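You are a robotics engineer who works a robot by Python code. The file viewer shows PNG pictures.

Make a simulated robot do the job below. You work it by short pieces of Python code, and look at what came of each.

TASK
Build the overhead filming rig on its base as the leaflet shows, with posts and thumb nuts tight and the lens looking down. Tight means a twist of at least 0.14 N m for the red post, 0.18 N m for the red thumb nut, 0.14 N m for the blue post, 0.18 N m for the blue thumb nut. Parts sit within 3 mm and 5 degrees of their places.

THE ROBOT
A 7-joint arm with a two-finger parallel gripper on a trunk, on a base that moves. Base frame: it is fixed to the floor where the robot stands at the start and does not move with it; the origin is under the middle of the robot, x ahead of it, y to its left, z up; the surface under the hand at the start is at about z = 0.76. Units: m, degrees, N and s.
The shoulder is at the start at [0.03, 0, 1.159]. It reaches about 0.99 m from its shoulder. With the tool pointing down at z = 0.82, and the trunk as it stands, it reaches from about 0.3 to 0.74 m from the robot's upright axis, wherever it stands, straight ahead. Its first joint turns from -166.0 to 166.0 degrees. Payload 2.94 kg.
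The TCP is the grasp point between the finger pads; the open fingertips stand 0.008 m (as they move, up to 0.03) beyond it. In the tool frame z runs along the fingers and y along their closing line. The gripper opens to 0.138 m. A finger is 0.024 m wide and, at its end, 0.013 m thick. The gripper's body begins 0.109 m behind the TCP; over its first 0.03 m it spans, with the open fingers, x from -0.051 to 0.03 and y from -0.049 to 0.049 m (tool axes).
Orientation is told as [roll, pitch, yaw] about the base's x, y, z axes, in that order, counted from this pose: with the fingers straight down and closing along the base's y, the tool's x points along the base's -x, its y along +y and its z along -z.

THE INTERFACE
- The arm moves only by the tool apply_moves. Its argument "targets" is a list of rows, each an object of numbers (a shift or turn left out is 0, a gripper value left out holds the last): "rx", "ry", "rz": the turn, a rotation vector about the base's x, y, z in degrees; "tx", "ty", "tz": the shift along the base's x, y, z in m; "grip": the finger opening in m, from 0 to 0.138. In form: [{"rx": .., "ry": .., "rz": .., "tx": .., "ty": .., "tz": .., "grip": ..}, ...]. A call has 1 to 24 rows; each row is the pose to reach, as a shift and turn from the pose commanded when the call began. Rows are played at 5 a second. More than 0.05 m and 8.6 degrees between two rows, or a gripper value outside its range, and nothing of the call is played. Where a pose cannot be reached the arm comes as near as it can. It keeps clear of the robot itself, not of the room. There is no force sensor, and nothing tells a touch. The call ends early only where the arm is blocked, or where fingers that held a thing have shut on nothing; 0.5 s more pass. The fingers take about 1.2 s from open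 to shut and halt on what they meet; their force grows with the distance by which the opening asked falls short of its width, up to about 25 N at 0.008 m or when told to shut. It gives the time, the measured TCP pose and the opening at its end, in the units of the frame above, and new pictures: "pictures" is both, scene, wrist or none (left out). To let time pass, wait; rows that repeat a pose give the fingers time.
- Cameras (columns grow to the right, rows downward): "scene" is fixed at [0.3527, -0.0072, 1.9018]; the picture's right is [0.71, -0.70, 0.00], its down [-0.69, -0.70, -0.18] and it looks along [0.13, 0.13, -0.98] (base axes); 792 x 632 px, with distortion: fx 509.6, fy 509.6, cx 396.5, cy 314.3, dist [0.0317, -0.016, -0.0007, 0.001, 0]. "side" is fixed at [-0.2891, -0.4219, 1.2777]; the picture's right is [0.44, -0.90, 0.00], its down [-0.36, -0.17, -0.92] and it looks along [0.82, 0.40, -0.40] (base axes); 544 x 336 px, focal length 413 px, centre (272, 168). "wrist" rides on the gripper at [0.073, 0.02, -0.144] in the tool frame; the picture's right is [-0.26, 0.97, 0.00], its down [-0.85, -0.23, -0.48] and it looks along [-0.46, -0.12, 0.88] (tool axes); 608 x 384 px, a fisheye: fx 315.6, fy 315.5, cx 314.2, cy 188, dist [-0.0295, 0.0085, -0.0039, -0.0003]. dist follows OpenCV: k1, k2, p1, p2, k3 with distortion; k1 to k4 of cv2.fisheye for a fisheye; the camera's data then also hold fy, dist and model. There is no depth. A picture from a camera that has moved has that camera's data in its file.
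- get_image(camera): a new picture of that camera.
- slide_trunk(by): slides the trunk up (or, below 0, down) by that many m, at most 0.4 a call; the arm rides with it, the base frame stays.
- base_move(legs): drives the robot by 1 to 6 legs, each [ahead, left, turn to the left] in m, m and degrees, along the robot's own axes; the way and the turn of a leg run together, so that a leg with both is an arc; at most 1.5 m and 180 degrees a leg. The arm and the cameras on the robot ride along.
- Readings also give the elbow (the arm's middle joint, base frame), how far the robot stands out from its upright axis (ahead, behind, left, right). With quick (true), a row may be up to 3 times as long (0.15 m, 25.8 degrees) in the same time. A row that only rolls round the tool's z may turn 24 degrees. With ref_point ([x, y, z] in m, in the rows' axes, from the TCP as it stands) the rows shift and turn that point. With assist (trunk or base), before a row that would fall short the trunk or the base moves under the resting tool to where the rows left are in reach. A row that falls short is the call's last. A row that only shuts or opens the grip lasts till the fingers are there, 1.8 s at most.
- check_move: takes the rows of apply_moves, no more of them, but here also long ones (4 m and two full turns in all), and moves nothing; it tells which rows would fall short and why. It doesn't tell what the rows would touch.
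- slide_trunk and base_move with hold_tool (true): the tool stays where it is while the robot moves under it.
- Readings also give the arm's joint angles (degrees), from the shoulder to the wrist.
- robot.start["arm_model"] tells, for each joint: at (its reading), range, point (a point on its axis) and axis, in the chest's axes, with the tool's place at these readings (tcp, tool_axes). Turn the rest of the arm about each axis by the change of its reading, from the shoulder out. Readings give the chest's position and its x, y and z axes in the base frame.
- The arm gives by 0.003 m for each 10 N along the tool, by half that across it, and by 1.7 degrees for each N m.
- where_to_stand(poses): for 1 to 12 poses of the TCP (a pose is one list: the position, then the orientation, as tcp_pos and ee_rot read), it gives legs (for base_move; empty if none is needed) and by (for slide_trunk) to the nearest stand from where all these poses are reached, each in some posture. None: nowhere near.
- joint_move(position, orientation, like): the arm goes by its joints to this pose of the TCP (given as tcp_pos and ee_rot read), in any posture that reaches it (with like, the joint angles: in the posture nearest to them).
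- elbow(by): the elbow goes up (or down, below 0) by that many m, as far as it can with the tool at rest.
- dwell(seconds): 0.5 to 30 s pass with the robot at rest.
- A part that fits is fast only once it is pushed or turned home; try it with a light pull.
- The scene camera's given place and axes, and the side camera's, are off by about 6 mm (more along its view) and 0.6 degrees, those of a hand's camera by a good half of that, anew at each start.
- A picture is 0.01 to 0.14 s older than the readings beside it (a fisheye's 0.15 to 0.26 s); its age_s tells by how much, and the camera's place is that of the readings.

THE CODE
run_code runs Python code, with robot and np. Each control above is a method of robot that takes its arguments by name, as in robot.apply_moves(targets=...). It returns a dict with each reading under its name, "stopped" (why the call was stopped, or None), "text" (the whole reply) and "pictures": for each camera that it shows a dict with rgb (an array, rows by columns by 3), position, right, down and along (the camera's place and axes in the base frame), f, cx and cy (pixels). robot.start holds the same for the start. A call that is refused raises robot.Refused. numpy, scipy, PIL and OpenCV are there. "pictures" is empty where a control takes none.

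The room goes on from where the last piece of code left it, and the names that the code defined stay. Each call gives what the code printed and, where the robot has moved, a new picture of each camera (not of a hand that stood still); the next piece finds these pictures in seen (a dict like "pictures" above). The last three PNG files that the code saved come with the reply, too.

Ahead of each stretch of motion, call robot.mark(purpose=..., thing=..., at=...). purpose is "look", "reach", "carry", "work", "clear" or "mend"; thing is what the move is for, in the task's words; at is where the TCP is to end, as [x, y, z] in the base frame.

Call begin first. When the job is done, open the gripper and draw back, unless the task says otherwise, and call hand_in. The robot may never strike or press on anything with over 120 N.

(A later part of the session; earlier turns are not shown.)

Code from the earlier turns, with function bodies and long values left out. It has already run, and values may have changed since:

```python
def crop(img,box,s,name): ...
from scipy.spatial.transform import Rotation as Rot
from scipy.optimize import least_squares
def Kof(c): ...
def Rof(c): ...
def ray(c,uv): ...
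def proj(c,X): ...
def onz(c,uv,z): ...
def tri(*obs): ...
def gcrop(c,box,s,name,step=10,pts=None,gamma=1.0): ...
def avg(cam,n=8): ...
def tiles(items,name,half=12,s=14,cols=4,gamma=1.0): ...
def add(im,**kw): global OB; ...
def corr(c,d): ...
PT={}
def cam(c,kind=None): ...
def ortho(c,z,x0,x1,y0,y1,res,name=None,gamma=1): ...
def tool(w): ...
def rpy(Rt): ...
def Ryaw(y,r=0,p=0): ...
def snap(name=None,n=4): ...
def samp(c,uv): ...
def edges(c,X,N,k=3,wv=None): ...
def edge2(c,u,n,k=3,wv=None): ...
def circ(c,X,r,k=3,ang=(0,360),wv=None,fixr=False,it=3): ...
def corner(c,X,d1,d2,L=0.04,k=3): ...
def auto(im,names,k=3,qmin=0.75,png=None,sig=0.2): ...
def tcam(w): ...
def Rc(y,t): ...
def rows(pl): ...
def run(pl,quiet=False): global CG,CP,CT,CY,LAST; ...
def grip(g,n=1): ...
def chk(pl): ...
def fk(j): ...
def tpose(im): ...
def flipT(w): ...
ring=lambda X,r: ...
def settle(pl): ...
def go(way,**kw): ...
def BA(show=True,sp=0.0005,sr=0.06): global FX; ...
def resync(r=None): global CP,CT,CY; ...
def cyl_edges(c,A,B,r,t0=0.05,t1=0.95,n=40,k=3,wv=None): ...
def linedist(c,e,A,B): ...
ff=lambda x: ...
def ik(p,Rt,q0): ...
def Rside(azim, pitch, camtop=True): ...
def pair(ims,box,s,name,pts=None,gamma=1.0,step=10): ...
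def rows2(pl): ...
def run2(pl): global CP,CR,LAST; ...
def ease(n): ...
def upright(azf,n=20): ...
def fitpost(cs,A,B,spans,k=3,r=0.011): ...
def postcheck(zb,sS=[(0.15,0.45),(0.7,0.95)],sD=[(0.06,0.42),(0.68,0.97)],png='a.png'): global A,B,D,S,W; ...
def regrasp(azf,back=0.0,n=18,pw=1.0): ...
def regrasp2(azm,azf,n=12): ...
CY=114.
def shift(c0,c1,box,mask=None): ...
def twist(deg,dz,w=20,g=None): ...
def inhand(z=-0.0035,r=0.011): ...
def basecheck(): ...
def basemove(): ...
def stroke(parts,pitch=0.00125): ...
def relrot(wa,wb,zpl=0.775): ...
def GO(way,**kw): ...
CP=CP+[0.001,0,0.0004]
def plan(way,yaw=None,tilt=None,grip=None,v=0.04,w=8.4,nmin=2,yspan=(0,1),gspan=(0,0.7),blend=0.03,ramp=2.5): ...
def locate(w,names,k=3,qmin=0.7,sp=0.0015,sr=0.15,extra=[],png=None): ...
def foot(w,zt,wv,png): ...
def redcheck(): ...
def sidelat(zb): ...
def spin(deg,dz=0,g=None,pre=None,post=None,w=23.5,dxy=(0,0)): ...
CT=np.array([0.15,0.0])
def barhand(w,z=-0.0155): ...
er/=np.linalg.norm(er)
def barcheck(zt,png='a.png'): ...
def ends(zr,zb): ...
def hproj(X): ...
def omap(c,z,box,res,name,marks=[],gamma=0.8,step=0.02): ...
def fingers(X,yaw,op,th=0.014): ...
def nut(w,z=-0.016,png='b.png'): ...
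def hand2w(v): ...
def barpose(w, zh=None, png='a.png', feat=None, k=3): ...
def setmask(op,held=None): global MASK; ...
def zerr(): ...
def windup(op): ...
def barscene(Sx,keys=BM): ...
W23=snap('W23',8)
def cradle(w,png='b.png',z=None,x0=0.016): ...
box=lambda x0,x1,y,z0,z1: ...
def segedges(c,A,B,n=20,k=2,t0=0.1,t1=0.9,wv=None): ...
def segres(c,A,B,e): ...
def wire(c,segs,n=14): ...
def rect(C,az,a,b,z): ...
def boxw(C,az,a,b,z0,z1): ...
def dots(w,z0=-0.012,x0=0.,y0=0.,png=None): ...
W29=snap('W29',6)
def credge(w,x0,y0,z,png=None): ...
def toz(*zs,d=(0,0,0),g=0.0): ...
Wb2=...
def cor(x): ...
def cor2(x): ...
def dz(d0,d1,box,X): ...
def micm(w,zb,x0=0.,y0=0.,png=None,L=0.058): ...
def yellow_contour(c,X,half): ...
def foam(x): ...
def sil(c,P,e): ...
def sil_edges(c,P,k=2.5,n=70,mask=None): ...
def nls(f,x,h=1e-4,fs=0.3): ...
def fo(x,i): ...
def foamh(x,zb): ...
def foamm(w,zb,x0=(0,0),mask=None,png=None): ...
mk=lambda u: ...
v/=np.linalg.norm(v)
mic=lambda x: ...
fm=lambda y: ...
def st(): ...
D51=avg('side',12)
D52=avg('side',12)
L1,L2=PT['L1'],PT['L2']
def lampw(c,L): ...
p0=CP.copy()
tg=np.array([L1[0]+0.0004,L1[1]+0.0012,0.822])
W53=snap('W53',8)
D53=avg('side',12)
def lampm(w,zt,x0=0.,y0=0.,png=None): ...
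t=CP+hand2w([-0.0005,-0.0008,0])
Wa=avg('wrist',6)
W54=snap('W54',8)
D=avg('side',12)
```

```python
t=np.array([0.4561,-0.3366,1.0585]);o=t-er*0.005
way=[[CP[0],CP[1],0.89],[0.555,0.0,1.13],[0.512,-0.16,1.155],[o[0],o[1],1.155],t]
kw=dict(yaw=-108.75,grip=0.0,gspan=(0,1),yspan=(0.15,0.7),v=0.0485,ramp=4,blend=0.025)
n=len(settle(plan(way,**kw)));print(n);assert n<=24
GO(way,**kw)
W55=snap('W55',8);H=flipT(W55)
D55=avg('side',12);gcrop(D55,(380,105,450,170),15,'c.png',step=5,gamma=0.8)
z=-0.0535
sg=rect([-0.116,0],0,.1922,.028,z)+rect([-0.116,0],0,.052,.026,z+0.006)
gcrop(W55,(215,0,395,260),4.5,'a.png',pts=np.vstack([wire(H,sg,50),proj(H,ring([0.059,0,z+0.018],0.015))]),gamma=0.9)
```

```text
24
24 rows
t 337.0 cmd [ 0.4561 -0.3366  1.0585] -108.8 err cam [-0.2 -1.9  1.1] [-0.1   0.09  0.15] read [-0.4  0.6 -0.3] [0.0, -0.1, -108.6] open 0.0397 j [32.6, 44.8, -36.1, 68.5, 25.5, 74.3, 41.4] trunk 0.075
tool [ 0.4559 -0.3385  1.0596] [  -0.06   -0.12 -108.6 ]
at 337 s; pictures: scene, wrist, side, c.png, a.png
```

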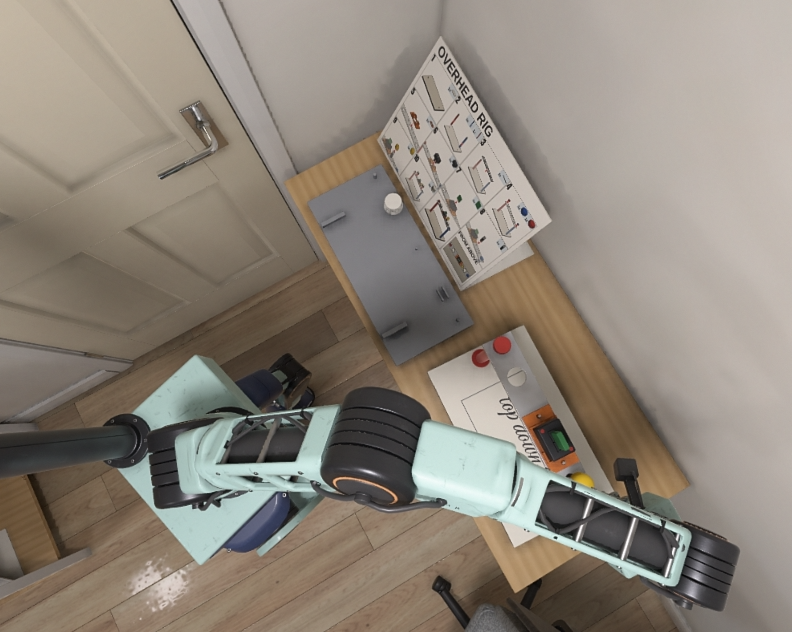

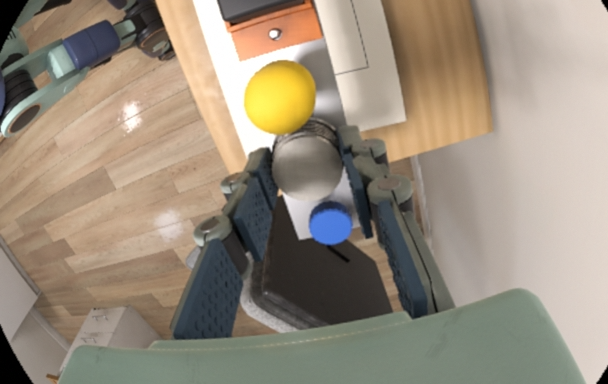

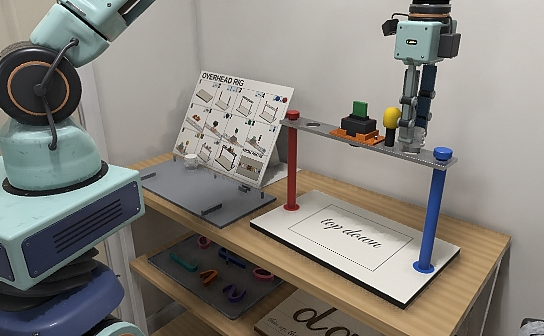

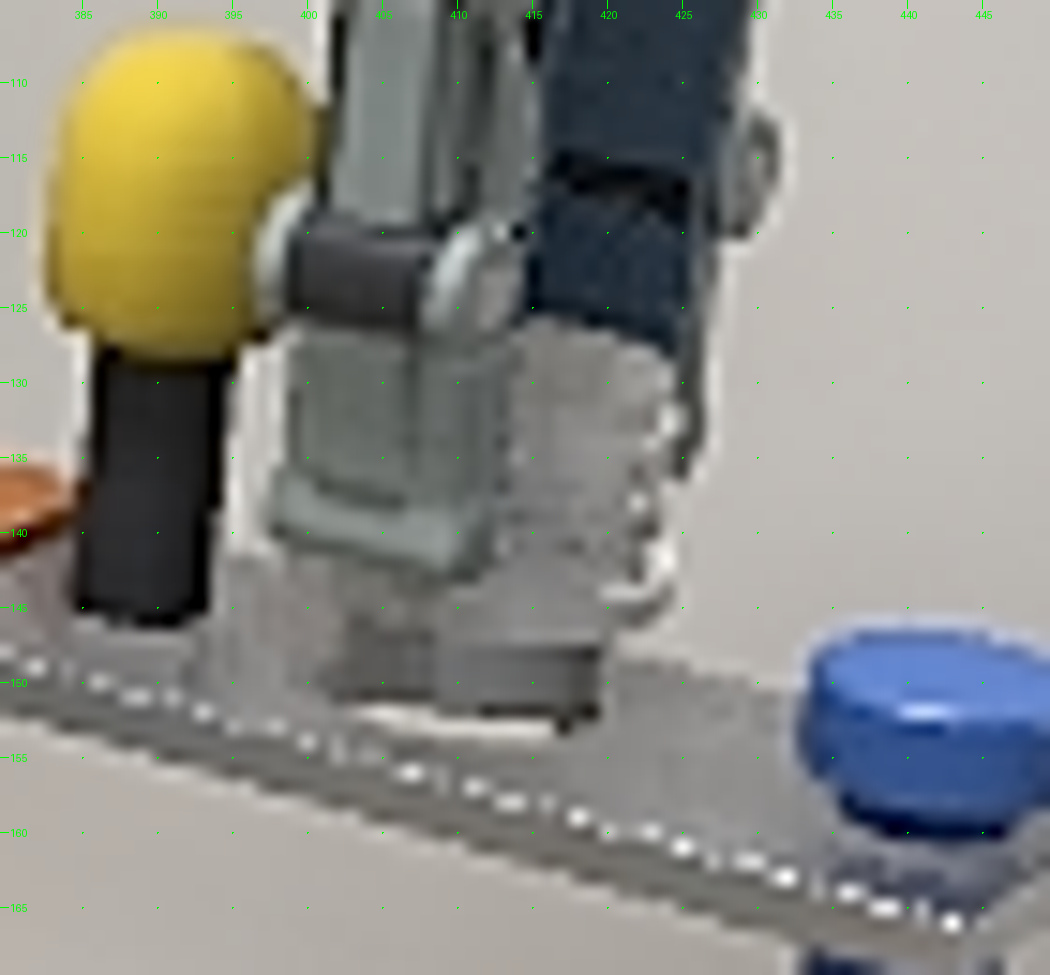

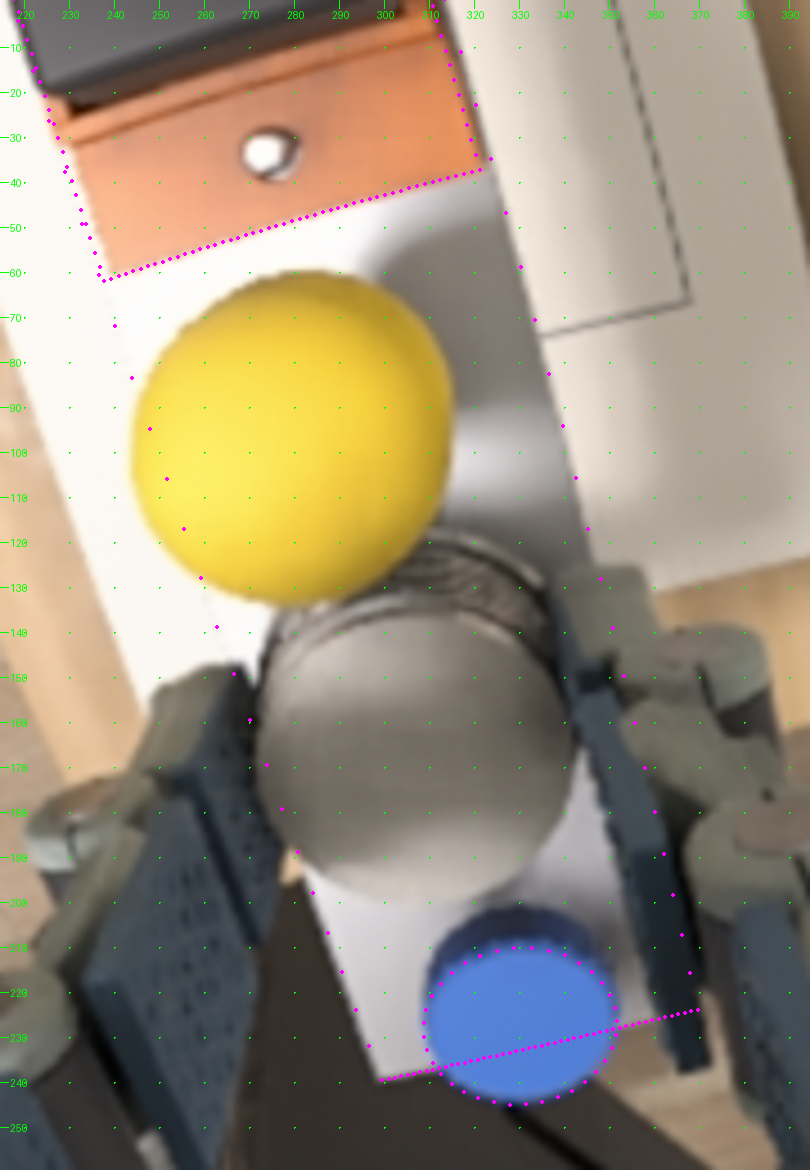

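```python
def barfit(w,x0,SEG,png=None):
    # bar centre (x,y,z) and azimuth in the hand frame; +x toward blue
    H=flipT(w);x=np.array(x0,float)
    T=lambda x,P:x[:3]+Rot.from_euler('z',x[3]).apply(np.array(P,float))
    for it in range(3):
        E=[segedges(H,T(x,A),T(x,B),n=16,k=2.5 if it==0 else 1.3,t0=0,t1=1,wv=wv) for A,B,wv in SEG]
        pr=lambda x:[segres(H,T(x,A),T(x,B),e) if len(e) else np.zeros(0) for (A,B,wv),e in zip(SEG,E)]
        x=least_squares(lambda x:np.r_[np.concatenate(pr(x)),(x[2]-x0[2])/0.0006],x,loss='soft_l1',f_scale=0.4,x_scale=1e-3).x
    print('bar in hand',(x[:3]*1000).round(2),np.degrees(x[3]).round(2),[(len(r),round(float(np.median(r)),2)) for r in pr(x) if len(r)])
    if png: gcrop(w,(215,0,395,260),4.5,png,pts=np.vstack(E),gamma=1.3,step=0)
    return lambda P:T(x,P)
SEGB=[([.052,-.022,.006],[.052,.022,.006],None),([.036,-.0258,.006],[.05,-.0258,.006],None),([.056,.028,0],[.105,.028,0],None),([.158,-.028,0],[.188,-.028,0],None),([.1922,-.026,0],[.1922,-.02,0],None)]
Tb=barfit(W55,[-0.116,0,-0.0537,0],SEGB,'a.png');print('hole',Tb([0.116,0,0])*1000)
print('nut',circ(H,Tb([0.175,0,0.018]),0.015,2,ang=(-100,70))['X']*1000,Tb([0.175,0,0.018])*1000)
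print('lamp moved',shift(W54,W55,(312,118,332,135)))
# same fit where the hole could be seen
Hb=flipT(Wb2)
SEG2=[([.052,-.022,.006],[.052,.018,.006],None),([-.05,-.0258,.006],[-.036,-.0258,.006],None),([.1,.028,0],[.16,.028,0],None),([.06,-.028,0],[.16,-.028,0],None),([-.052,-.022,.006],[-.052,.022,.006],None),([-.09,.028,0],[-.055,.028,0],None)]
T2=barfit(Wb2,[0,0,-0.050,0],SEG2);f=circ(Hb,T2([0.116,0,0]),0.0163,2,ang=(80,265));print(T2([0.116,0,0])*1000,f['X']*1000,f['r'],f['q'])
gcrop(D53,(395,138,430,162),28,'b.png',step=2);gcrop(D55,(395,138,430,162),28,'c.png',step=2)
```

```text
bar in hand [-115.71    1.08  -53.83] -0.58 [(16, -0.15), (16, -0.33), (16, 0.55), (16, -0.06), (16, 0.19)]
hole [  0.288   -0.0989 -53.8301]
nut [ 58.8555   0.2191 -35.8301] [ 59.285   -0.6981 -35.8301]
lamp moved (array([ 0.5646, -0.2702]), np.float64(10.329001377439576))
bar in hand [ -0.19  -0.72 -50.21] -0.09 [(16, 0.2), (16, -0.92), (16, -0.1), (16, 0.39), (16, -0.1), (14, 0.7)]
[115.8059  -0.8991 -50.2102] [116.6866  -0.7289 -50.2102] 0.016446225568677062 0.9
at 337 s; pictures: a.png, b.png, c.png
```

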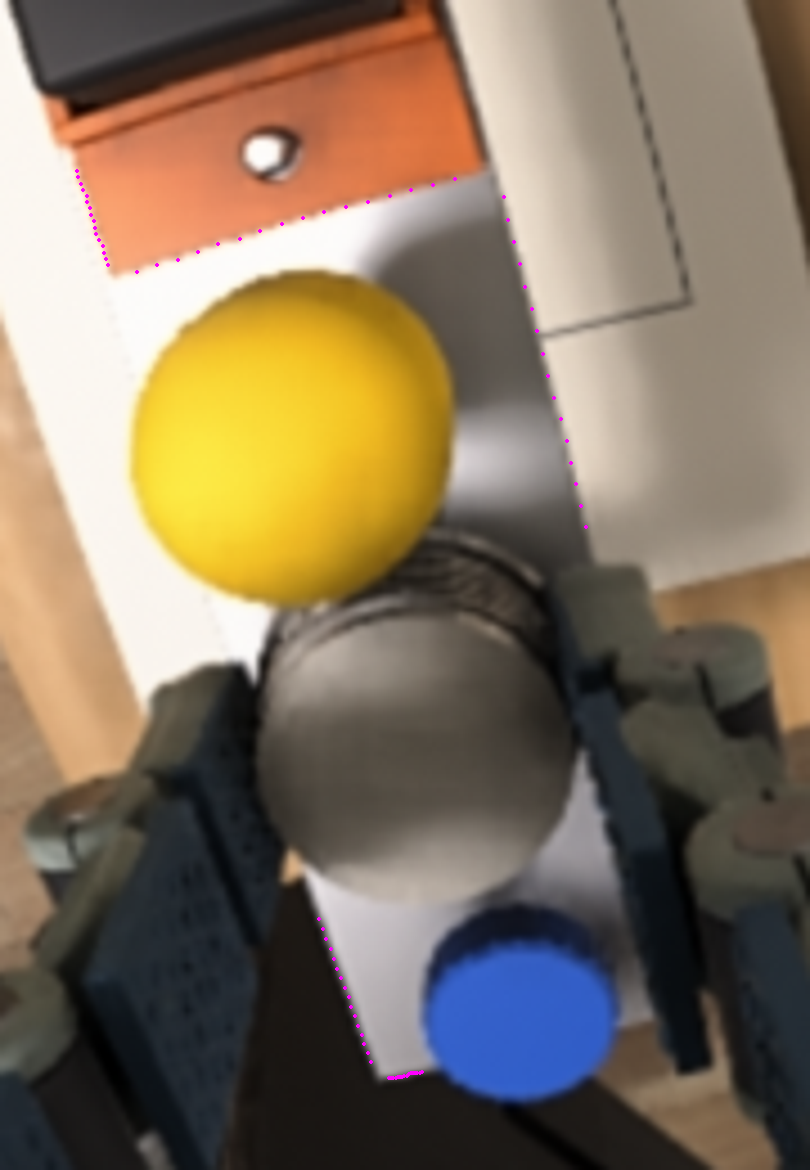

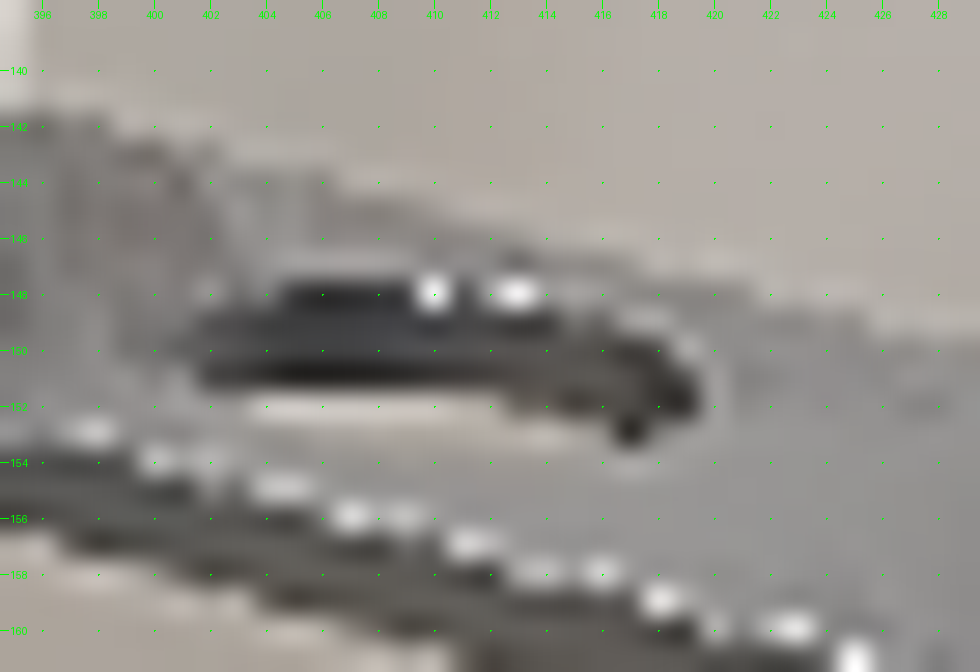

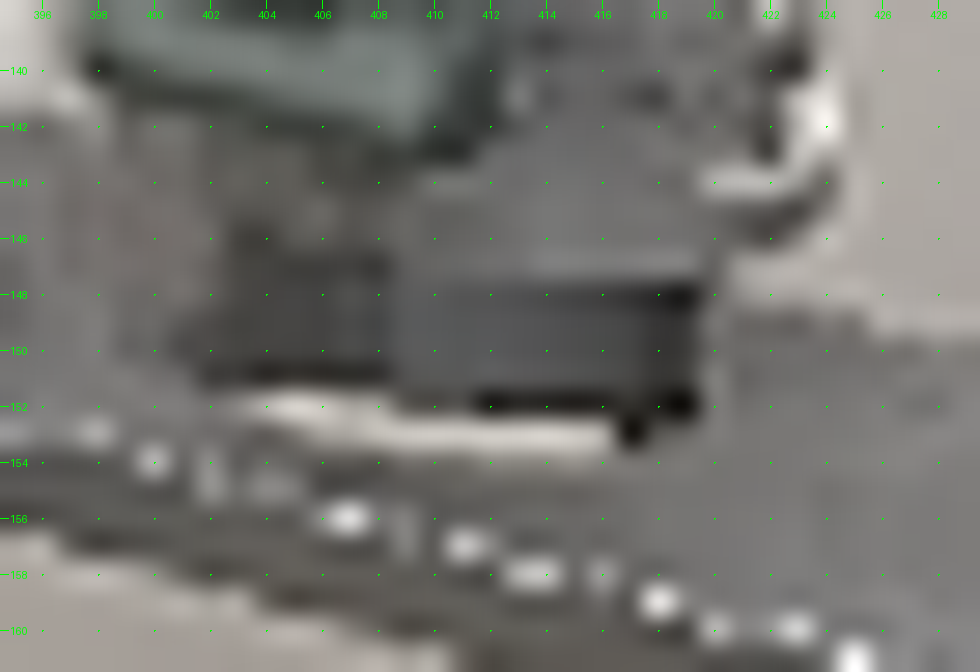

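```python
BX=(397,85,432,128)
e=toz(1.056,1.0507,1.0505,d=(0.0002,-0.0001,0))
D56=avg('side',8);m=dz(D55,D56,(402,70,436,122),CP);print('moved',m)
if m<-6.8:
    robot.mark(purpose='work',thing='lamp',at=[float(CP[0]),float(CP[1]),1.043])
    e=toz(1.046,1.0412,1.041);D57=avg('side',8);m=dz(D56,D57,(402,70,436,122),CP);print('moved',m)
D=avg('side',12);gcrop(D,(380,105,450,170),15,'c.png',step=5,gamma=0.8)
```

```text
t 337.8 cmd [ 0.4559 -0.3368  1.0505] -108.8 err cam [ 0.8 -1.4  0.6] [-0.05  0.1   0.07] read [ 0.7 -0.3 -1.6] [0.0, -0.1, -108.6] open 0.0397 j [32.6, 45.2, -35.9, 69.1, 25.6, 73.4, 41.2] trunk 0.075
  zerr -0.5  actual z 1.0500
moved -8.11
t 338.5 cmd [ 0.4559 -0.3368  1.041 ] -108.8 err cam [-0.5 -1.5  4.4] [-0.09 -0.14  0.07] read [-0.   0.4  3.6] [0.1, -0.1, -108.6] open 0.0397 j [32.6, 45.5, -35.7, 69.8, 25.9, 72.3, 40.9] trunk 0.075
  zerr 4.0  actual z 1.0450
moved -7.31
at 339 s; pictures: scene, wrist, side, c.png
```

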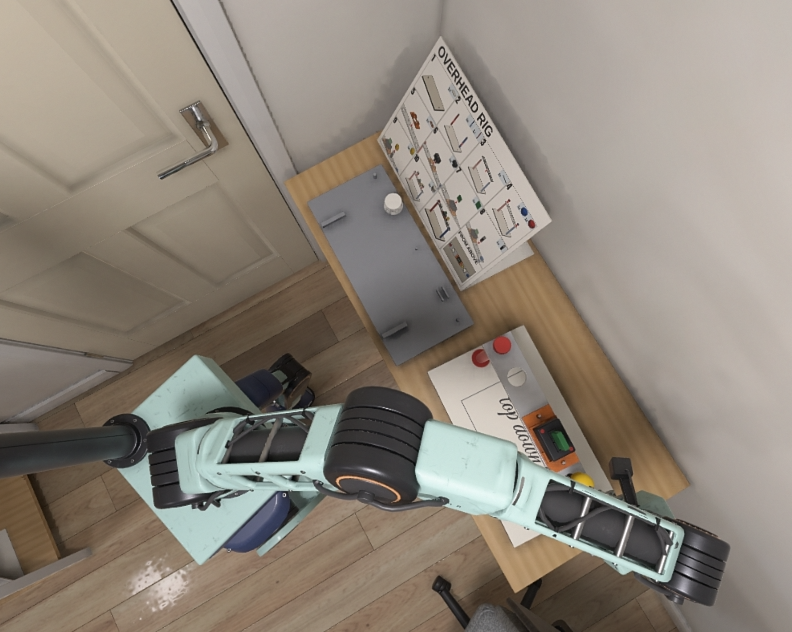

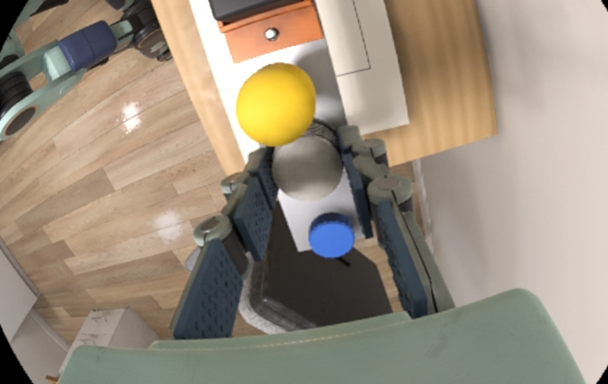

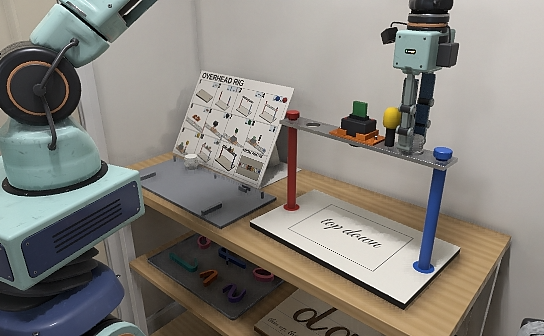

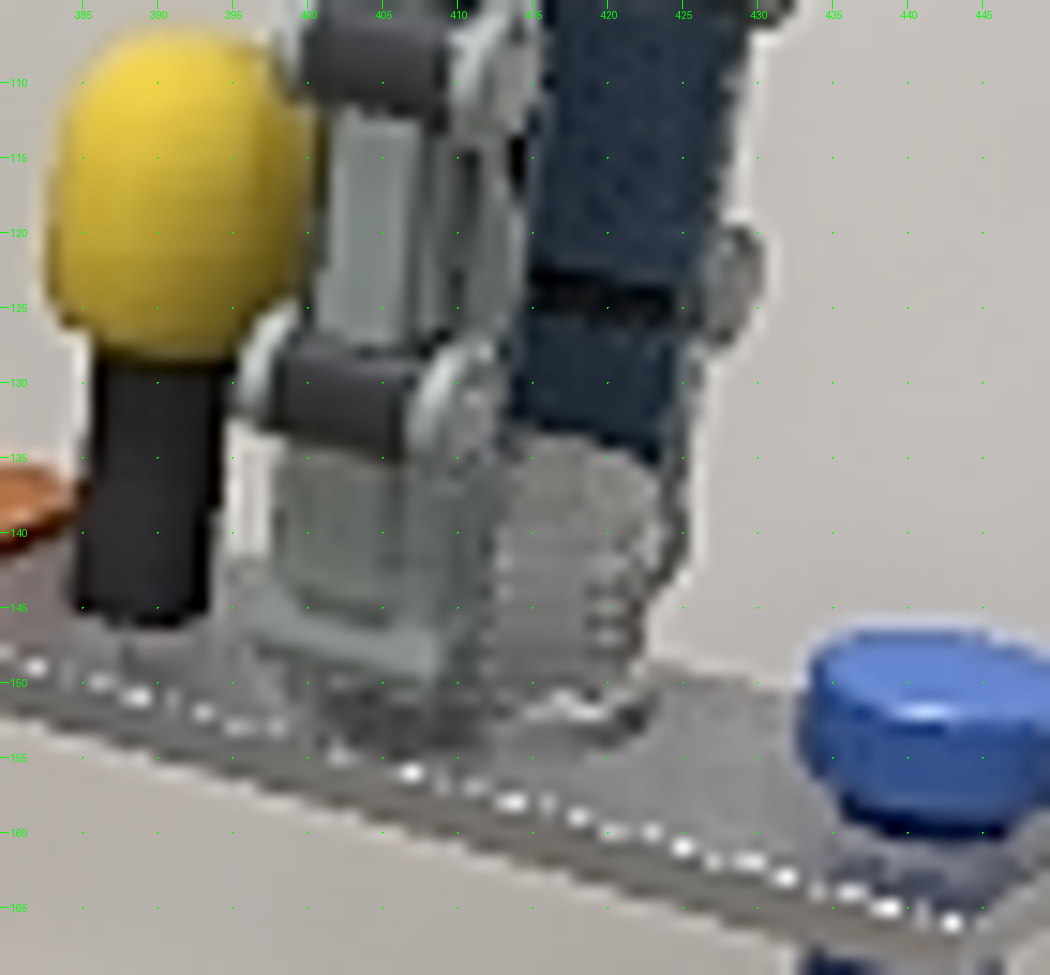

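```python
BX=(402,70,436,122)
e=toz(1.0377,1.0375);D58=avg('side',8);m=dz(D57,D58,BX,CP);print('moved',m)
W58=avg('wrist',6);Tb=barfit(W58,[-0.116,0,-0.039,0],SEGB);zs=CP[2]+e
if m>-0.5:
    e=toz(zs-0.002,zs+0.0004,zs+0.0005);D59=avg('side',8);print('rise',dz(D58,D59,BX,CP))
    W59=avg('wrist',6);Tb=barfit(W59,[-0.116,0,-0.039,0],SEGB)
c=cam(D59);X=PT['BlB']+v*-0.0006
gcrop(D59,(392,135,430,162),26,'c.png',step=2,pts=proj(c,ring(X,0.022)))
```

```text
t 339.0 cmd [ 0.4559 -0.3368  1.0375] -108.8 err cam [-0.5 -1.5  7.9] [-0.15 -0.14  0.07] read [-0.   0.4  7.1] [0.2, -0.1, -108.6] open 0.0397 j [32.7, 45.6, -35.7, 69.7, 25.9, 72.3, 41.0] trunk 0.075
  zerr 7.5  actual z 1.0450
moved -0.06
bar in hand [-115.82    0.96  -39.09] -0.55 [(16, -0.21), (16, -0.38), (16, 0.7), (16, -0.1), (16, 0.3)]
t 339.7 cmd [ 0.4559 -0.3368  1.0455] -108.8 err cam [-0.3 -1.7  0.7] [-0.04  0.06  0.02] read [ 0.2  0.1 -1.1] [-0.1, -0.1, -108.6] open 0.0397 j [32.6, 45.4, -35.7, 69.6, 25.7, 72.6, 41.1] trunk 0.075
  zerr -0.2  actual z 1.0453
rise 0.7
bar in hand [-115.88    1.    -39.12] -0.55 [(16, -0.15), (16, -0.39), (16, 0.7), (16, -0.09), (16, 0.3)]
at 340 s; pictures: scene, wrist, side, c.png
```

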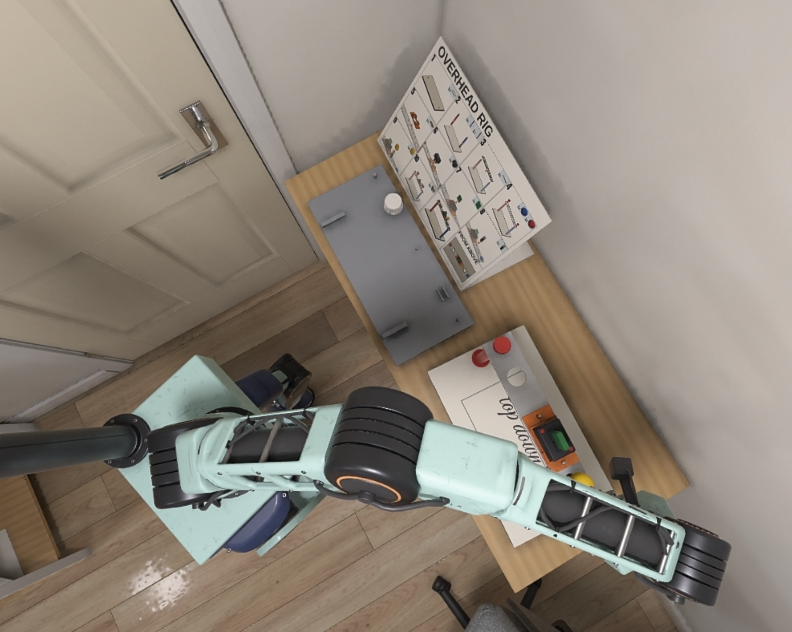

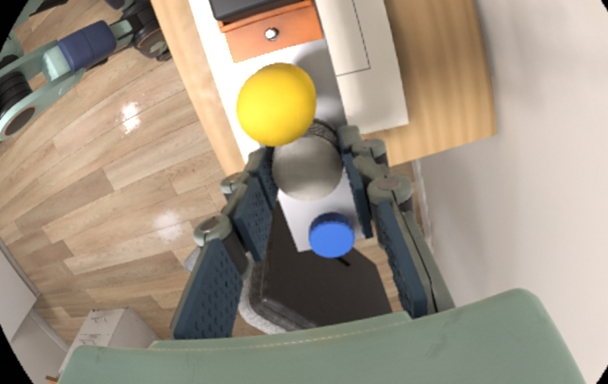

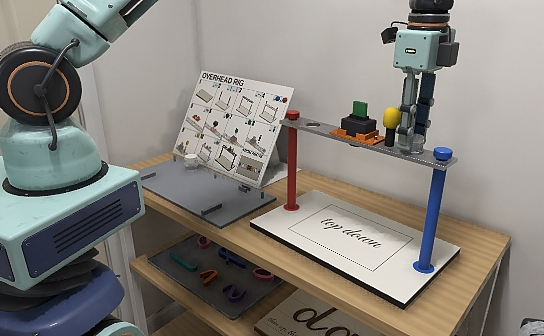

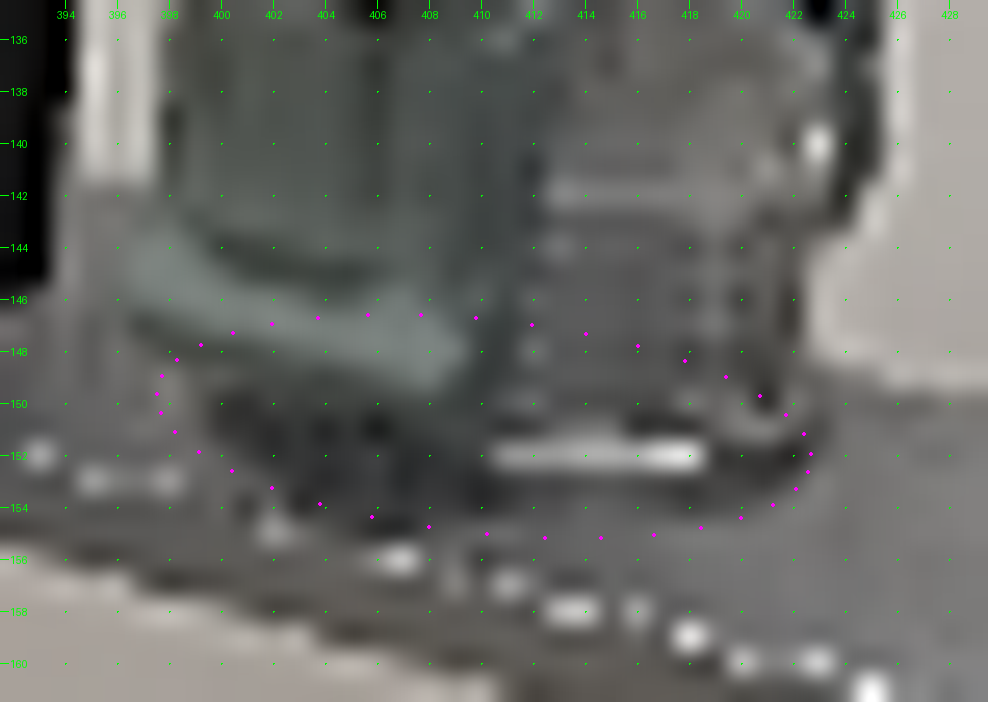

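```python
for nm,b in(('nut',(305,235,358,262)),('foam',(232,58,320,118)),('cradle',(222,10,330,62)),('lamp',(290,185,330,203)),('flange',(314,118,334,140))): print(nm,shift(W58,W59,b))
print([dz(D58,D59,b,CP) for b in((392,25,455,75),(402,70,436,122),(394,122,432,150),(412,130,426,156))])
```

```text
nut (array([ 0.0042, -0.0761]), np.float64(1.076022912126398))
foam (array([-0.061 , -0.0132]), np.float64(1.8461451484062266))
cradle (array([ 0.0691, -0.0135]), np.float64(1.3526675261110728))
lamp (array([ 0.0027, -0.0069]), np.float64(1.0059362569243075))
flange (array([0., 0.]), np.float64(2.4396978354803323))
[0.88, 0.7, 0.56, 0.5]
at 340 s; pictures: none, as the robot has not moved
```

```python
r=robot.dwell(seconds=0.5);print(r['tcp_pos'],r['joint angles'])
W60=avg('wrist',6);D60=avg('side',8)
for nm,b in(('nut',(305,235,358,262)),('foam',(232,58,320,118)),('cradle',(222,10,330,62)),('lamp',(290,185,330,203))): print(nm,shift(W58,W60,b))
print([dz(D58,D60,b,CP) for b in((392,25,455,75),(402,70,436,122),(394,122,432,150),(412,130,426,156))])
H=flipT(W60);print('px per mm of rise',proj(H,[0.07,0,-0.022])-proj(H,[0.07,0,-0.021]))
```

```text
[0.4562, -0.3368, 1.0446] [32.6, 45.4, -35.7, 69.6, 25.7, 72.6, 41.1]
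nut (array([ 0.0204, -0.8045]), np.float64(2.072913170050091))
foam (array([-0.0256, -0.1323]), np.float64(4.0583003763621335))
cradle (array([0.1002, 0.0069]), np.float64(3.119998638298825))
lamp (array([0.0041, 0.0537]), np.float64(2.1031900627590296))
[1.18, 0.93, 0.65, 0.65]
px per mm of rise [-0.0843 -0.9409]
at 340 s; pictures: scene, wrist, side
```

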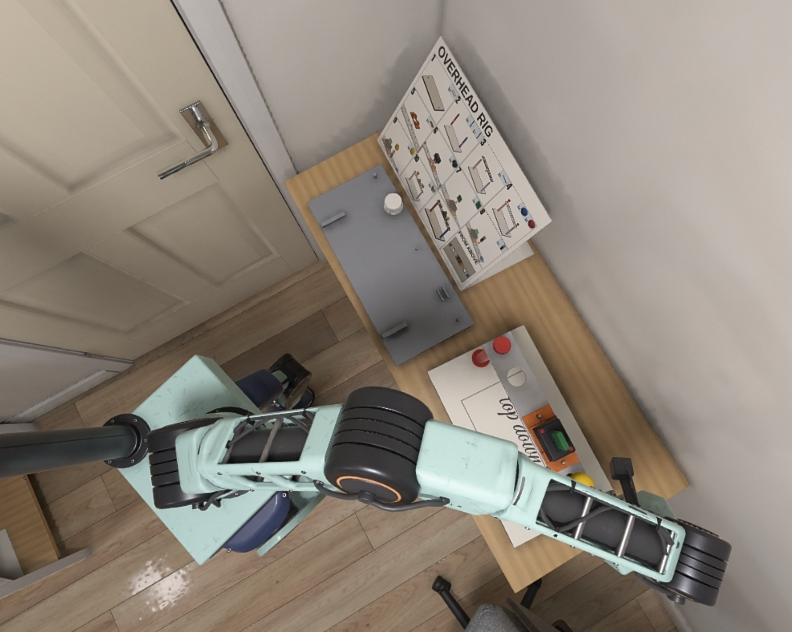

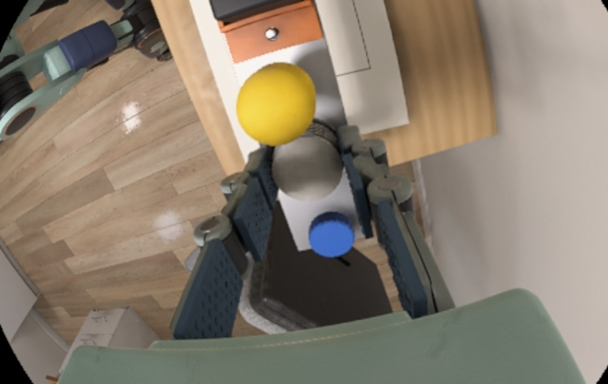

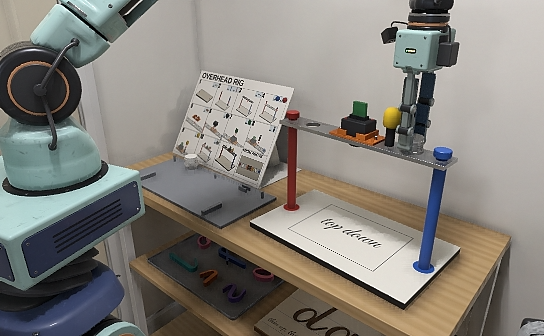

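```python
e=toz(1.052,1.0615,1.0615,1.055,1.0505)
if e<0.0018:
    e=toz(1.045,1.040,1.0372,1.037);W61=avg('wrist',6);D61=avg('side',8)
    print('vs first press',shift(W58,W61,(305,235,358,262)),dz(D58,D61,BX,CP))
    e=toz(1.042,1.0441,1.0442);W62=avg('wrist',6);D62=avg('side',8)
    print('eased',shift(W58,W62,(305,235,358,262)),dz(D58,D62,BX,CP))
```

```text
t 341.6 cmd [ 0.4559 -0.3368  1.0505] -108.8 err cam [ 0.8 -2.1  0.1] [0.03 0.07 0.07] read [ 0.9 -0.1  1.1] [0.0, 0.0, -108.6] open 0.0397 j [32.7, 45.2, -35.6, 69.1, 25.5, 73.3, 41.3] trunk 0.075
  zerr 0.6  actual z 1.0511
t 342.5 cmd [ 0.4559 -0.3368  1.037 ] -108.8 err cam [-0.3 -0.6  6.6] [-0.21 -0.05  0.2 ] read [1.2 0.2 6.7] [0.1, -0.3, -108.6] open 0.0397 j [32.0, 45.9, -36.9, 69.6, 26.8, 72.6, 40.5] trunk 0.075
  zerr 6.6  actual z 1.0436
vs first press (array([-0.3087,  0.22  ]), np.float64(1.923352504305331)) 0.11
t 343.2 cmd [ 0.4559 -0.3368  1.0442] -108.8 err cam [-0.   0.3  0.6] [-0.15  0.06  0.09] read [0.4 1.8 0.7] [0.0, -0.2, -108.6] open 0.0397 j [31.8, 45.6, -36.9, 70.0, 26.6, 72.7, 40.5] trunk 0.075
  zerr 0.7  actual z 1.0449
eased (array([-0.0386,  0.2936]), np.float64(2.2122868419356734)) 0.13
at 343 s; pictures: scene, wrist, side
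```

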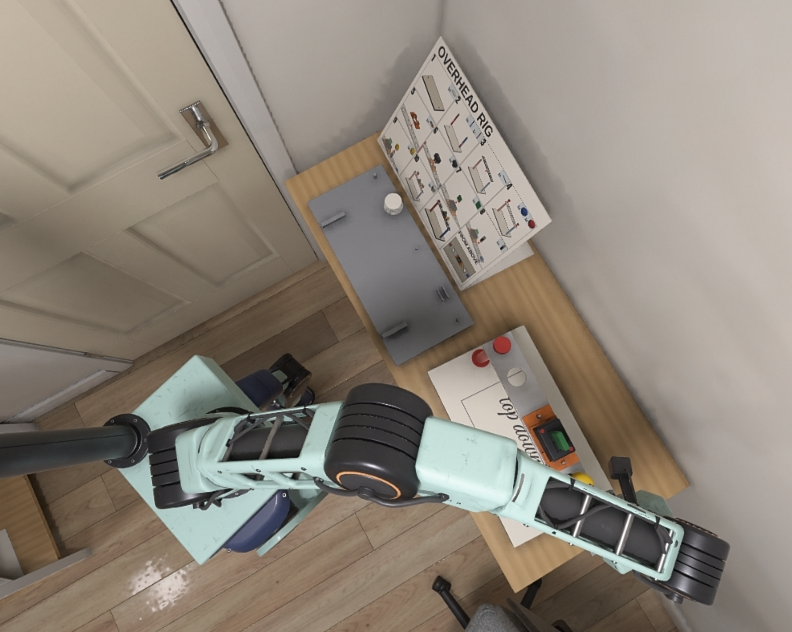

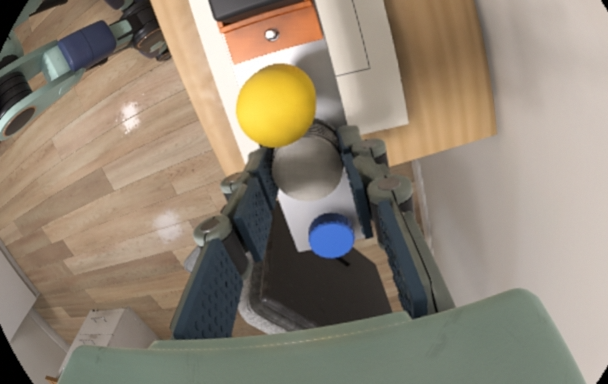

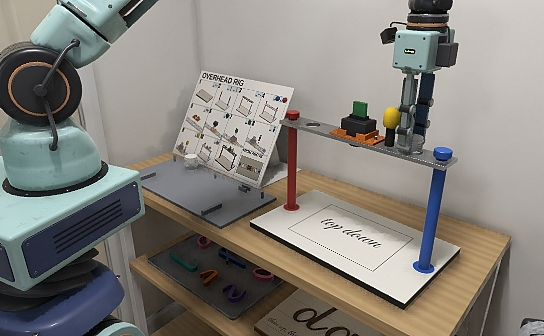

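```python
robot.mark(purpose='clear',thing='lamp',at=[float(CP[0]),float(CP[1]),1.14])
run([(CP,CY,CT,0.060)])
tg=np.array([L2[0]-0.0002,L2[1]+0.0012,0.822])
robot.mark(purpose='reach',thing='second lamp',at=[float(L2[0]),float(L2[1]),0.8195])
way=[[CP[0],CP[1],1.145],[0.56,0.03,1.10],[tg[0],tg[1],0.93],tg];kw=dict(yaw=-65,yspan=(0.35,0.85),v=0.049,blend=0.035,ramp=3.2)
n=len(settle(plan(way,**kw)));assert n<=24,n
GO(way,**kw)
W63=snap('W63',8)
S63=avg('scene',12);D63=avg('side',12)
lt,lb=lampm(W63,-0.0112,png='a.png')
gcrop(D63,(325,90,460,172),9,'c.png',step=5,gamma=0.8)
```

```text
t 344.0 cmd [ 0.4559 -0.3368  1.0442] -108.8 err cam [-0.  -0.2  1.8] [-0.    0.13  0.1 ] read [ 1.   0.1 -1.3] [0.0, -0.1, -108.6] open 0.0598 j [32.0, 45.8, -36.9, 69.7, 26.6, 72.8, 40.6] trunk 0.075
24 rows
t 349.1 cmd [0.6597 0.3259 0.822 ] -65.0 err cam [-0.4  0.   1.2] [ 0.09  0.29 -0.33] read [-0.5  0.8  0. ] [0.0, 0.2, -65.1] open 0.0598 j [-27.2, 60.1, -15.3, 75.5, 18.6, 46.9, 71.7] trunk 0.075
tool [0.6593 0.3259 0.8232] [ -0.22   0.21 -65.33]
lamp top [  0.27   0.86 -11.2 ] 19.02 0.58 flange [  0.9    0.63 -40.2 ] 0.95
at 349 s; pictures: scene, wrist, side, a.png, c.png
```

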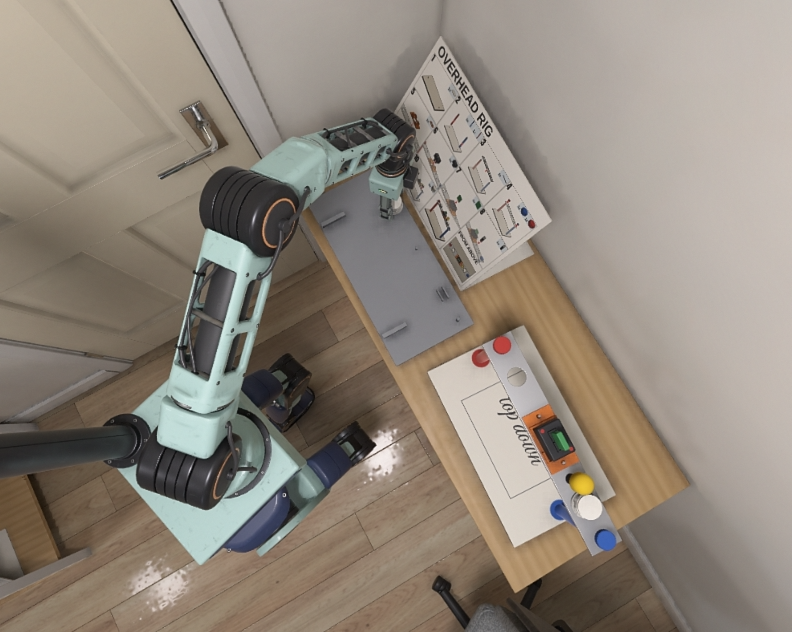

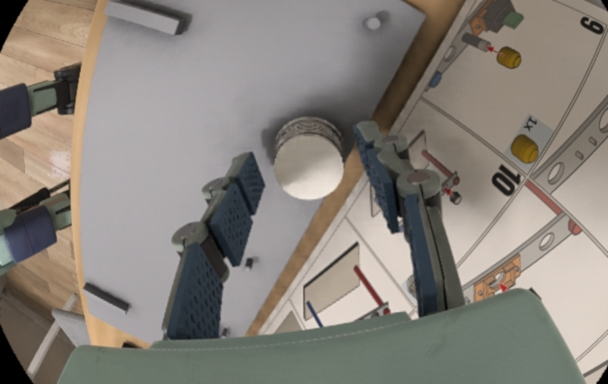

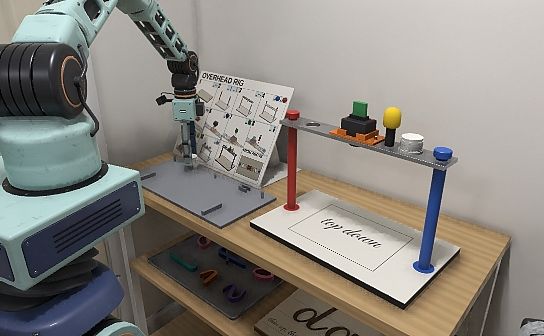

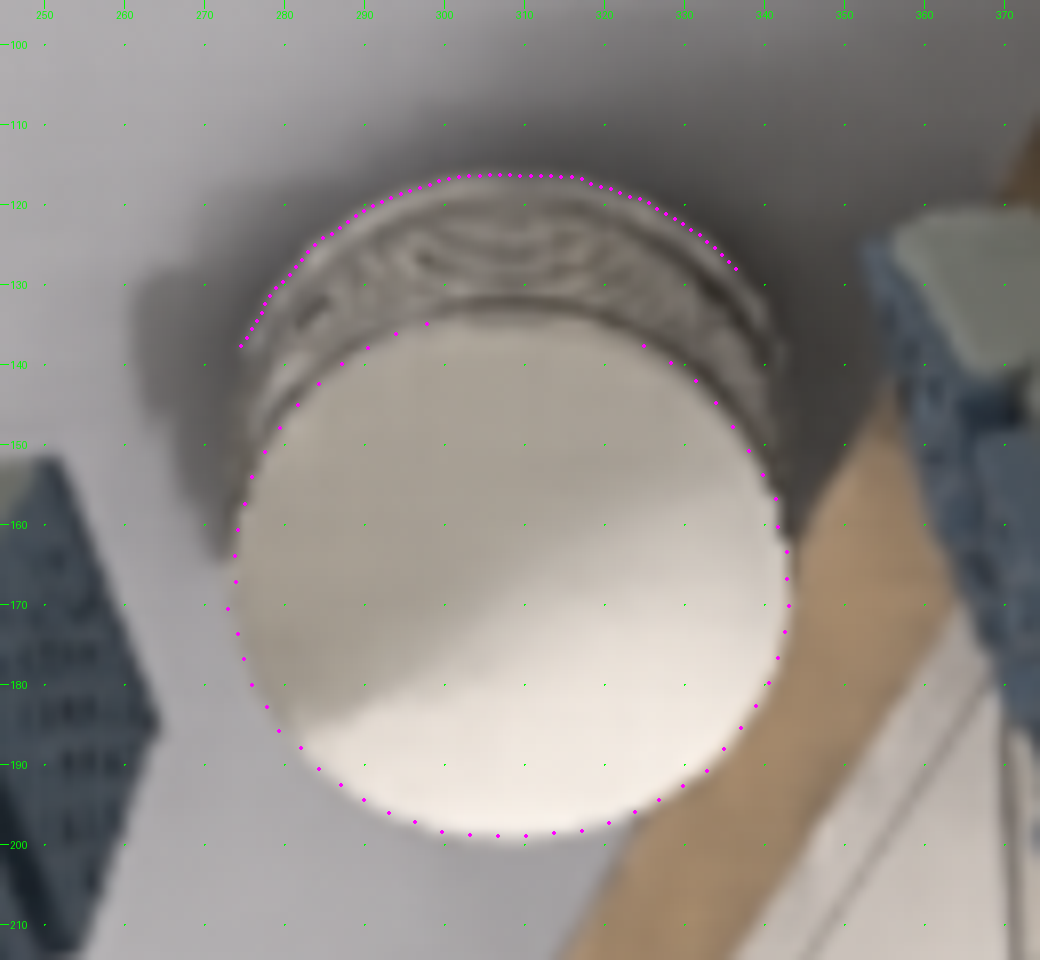

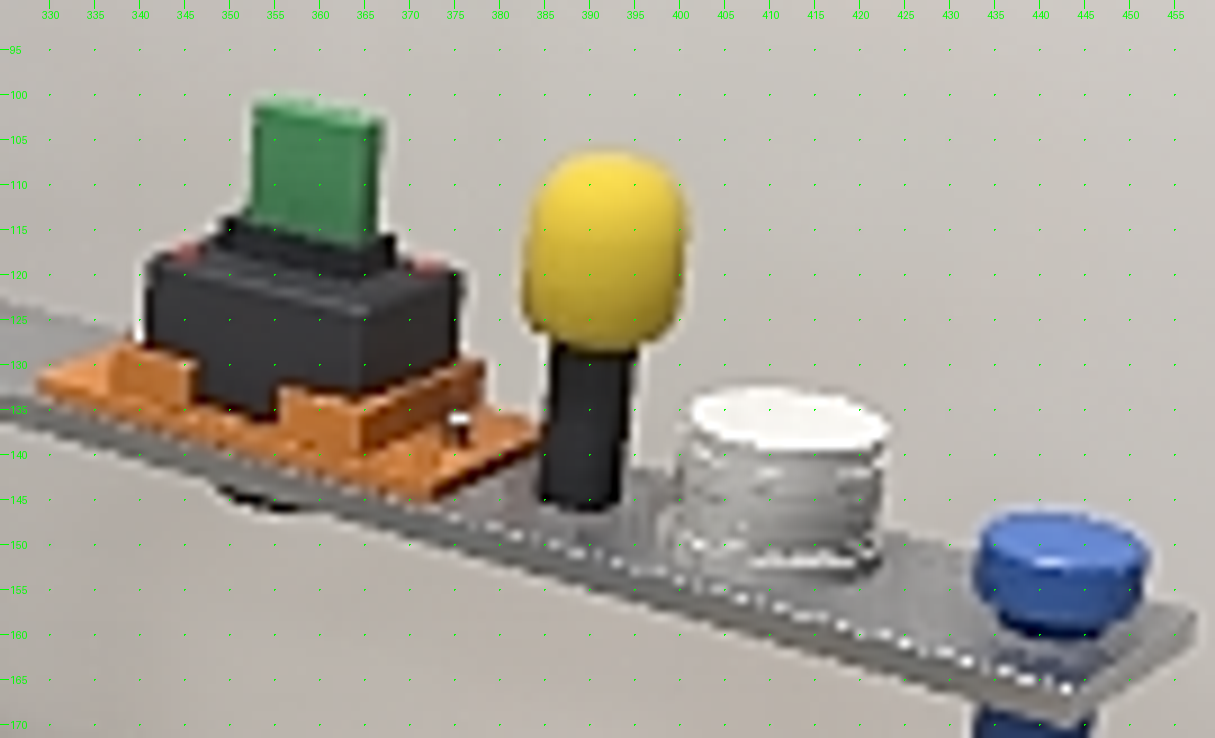

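```python
t=CP+hand2w([0.0006,0.0005,0]);t[2]=0.8195
run([(t,CY,CT,0.048),(t,CY,CT,0.0)])
Wa=avg('wrist',6);lt0,lb0=lampm(Wa,-0.0085)
assert 0.038<LAST['opening']<0.042 and np.abs(lt0[:2]).max()<0.002
robot.mark(purpose='carry',thing='second lamp',at=[0.5306,-0.1172,1.044])
t=np.array([0.5306,-0.1172,1.058])
way=[[CP[0],CP[1],0.90],[0.575,0.03,1.10],[t[0],t[1],1.10],t]
GO(way,yaw=-108.75,grip=0.0,gspan=(0,1),yspan=(0.25,0.8),v=0.045,ramp=5,blend=0.03)
W64=snap('W64',8);H=flipT(W64);lt,lb=lampm(W64,-0.0085)
D64=avg('side',12);gcrop(D64,(280,90,345,140),15,'c.png',step=5,gamma=0.8)
z=-0.0535
sg=rect([0.116,0],0,.1922,.028,z)+rect([0.116,0],0,.052,.026,z+0.006)
gcrop(W64,(215,0,395,290),4,'a.png',pts=np.vstack([wire(H,sg,50),proj(H,ring([-0.059,0,z+0.018],0.015))]),gamma=1.2)
```

```text
t 349.7 cmd [0.6604 0.3256 0.8195] -65.0 err cam [-0.4 -0.5  1.5] [0.22 0.2  0.12] read [ 0.9 -0.3 -1. ] [-0.1, 0.3, -64.8] open 0.0397 j [-27.0, 60.4, -15.2, 75.3, 18.6, 46.7, 71.2] trunk 0.075
lamp top [-0.62  0.23 -8.5 ] 19.11 0.63 flange [  0.02   0.44 -37.5 ] 0.65
20 rows
t 353.8 cmd [ 0.5306 -0.1172  1.058 ] -108.8 err cam [-1.6 -1.   0.9] [ 0.01 -0.12 -0.05] read [-0.2  0.2 -1.1] [0.1, 0.0, -108.7] open 0.0397 j [3.4, 29.9, -36.8, 93.1, 19.5, 63.4, 63.4] trunk 0.075
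tool [ 0.529  -0.1182  1.0589] [   0.11    0.05 -108.8 ]
lamp top [-0.8   0.16 -8.5 ] 19.0 0.67 flange [  0.09   0.4  -37.5 ] 0.75
at 354 s; pictures: scene, wrist, side, c.png, a.png
```

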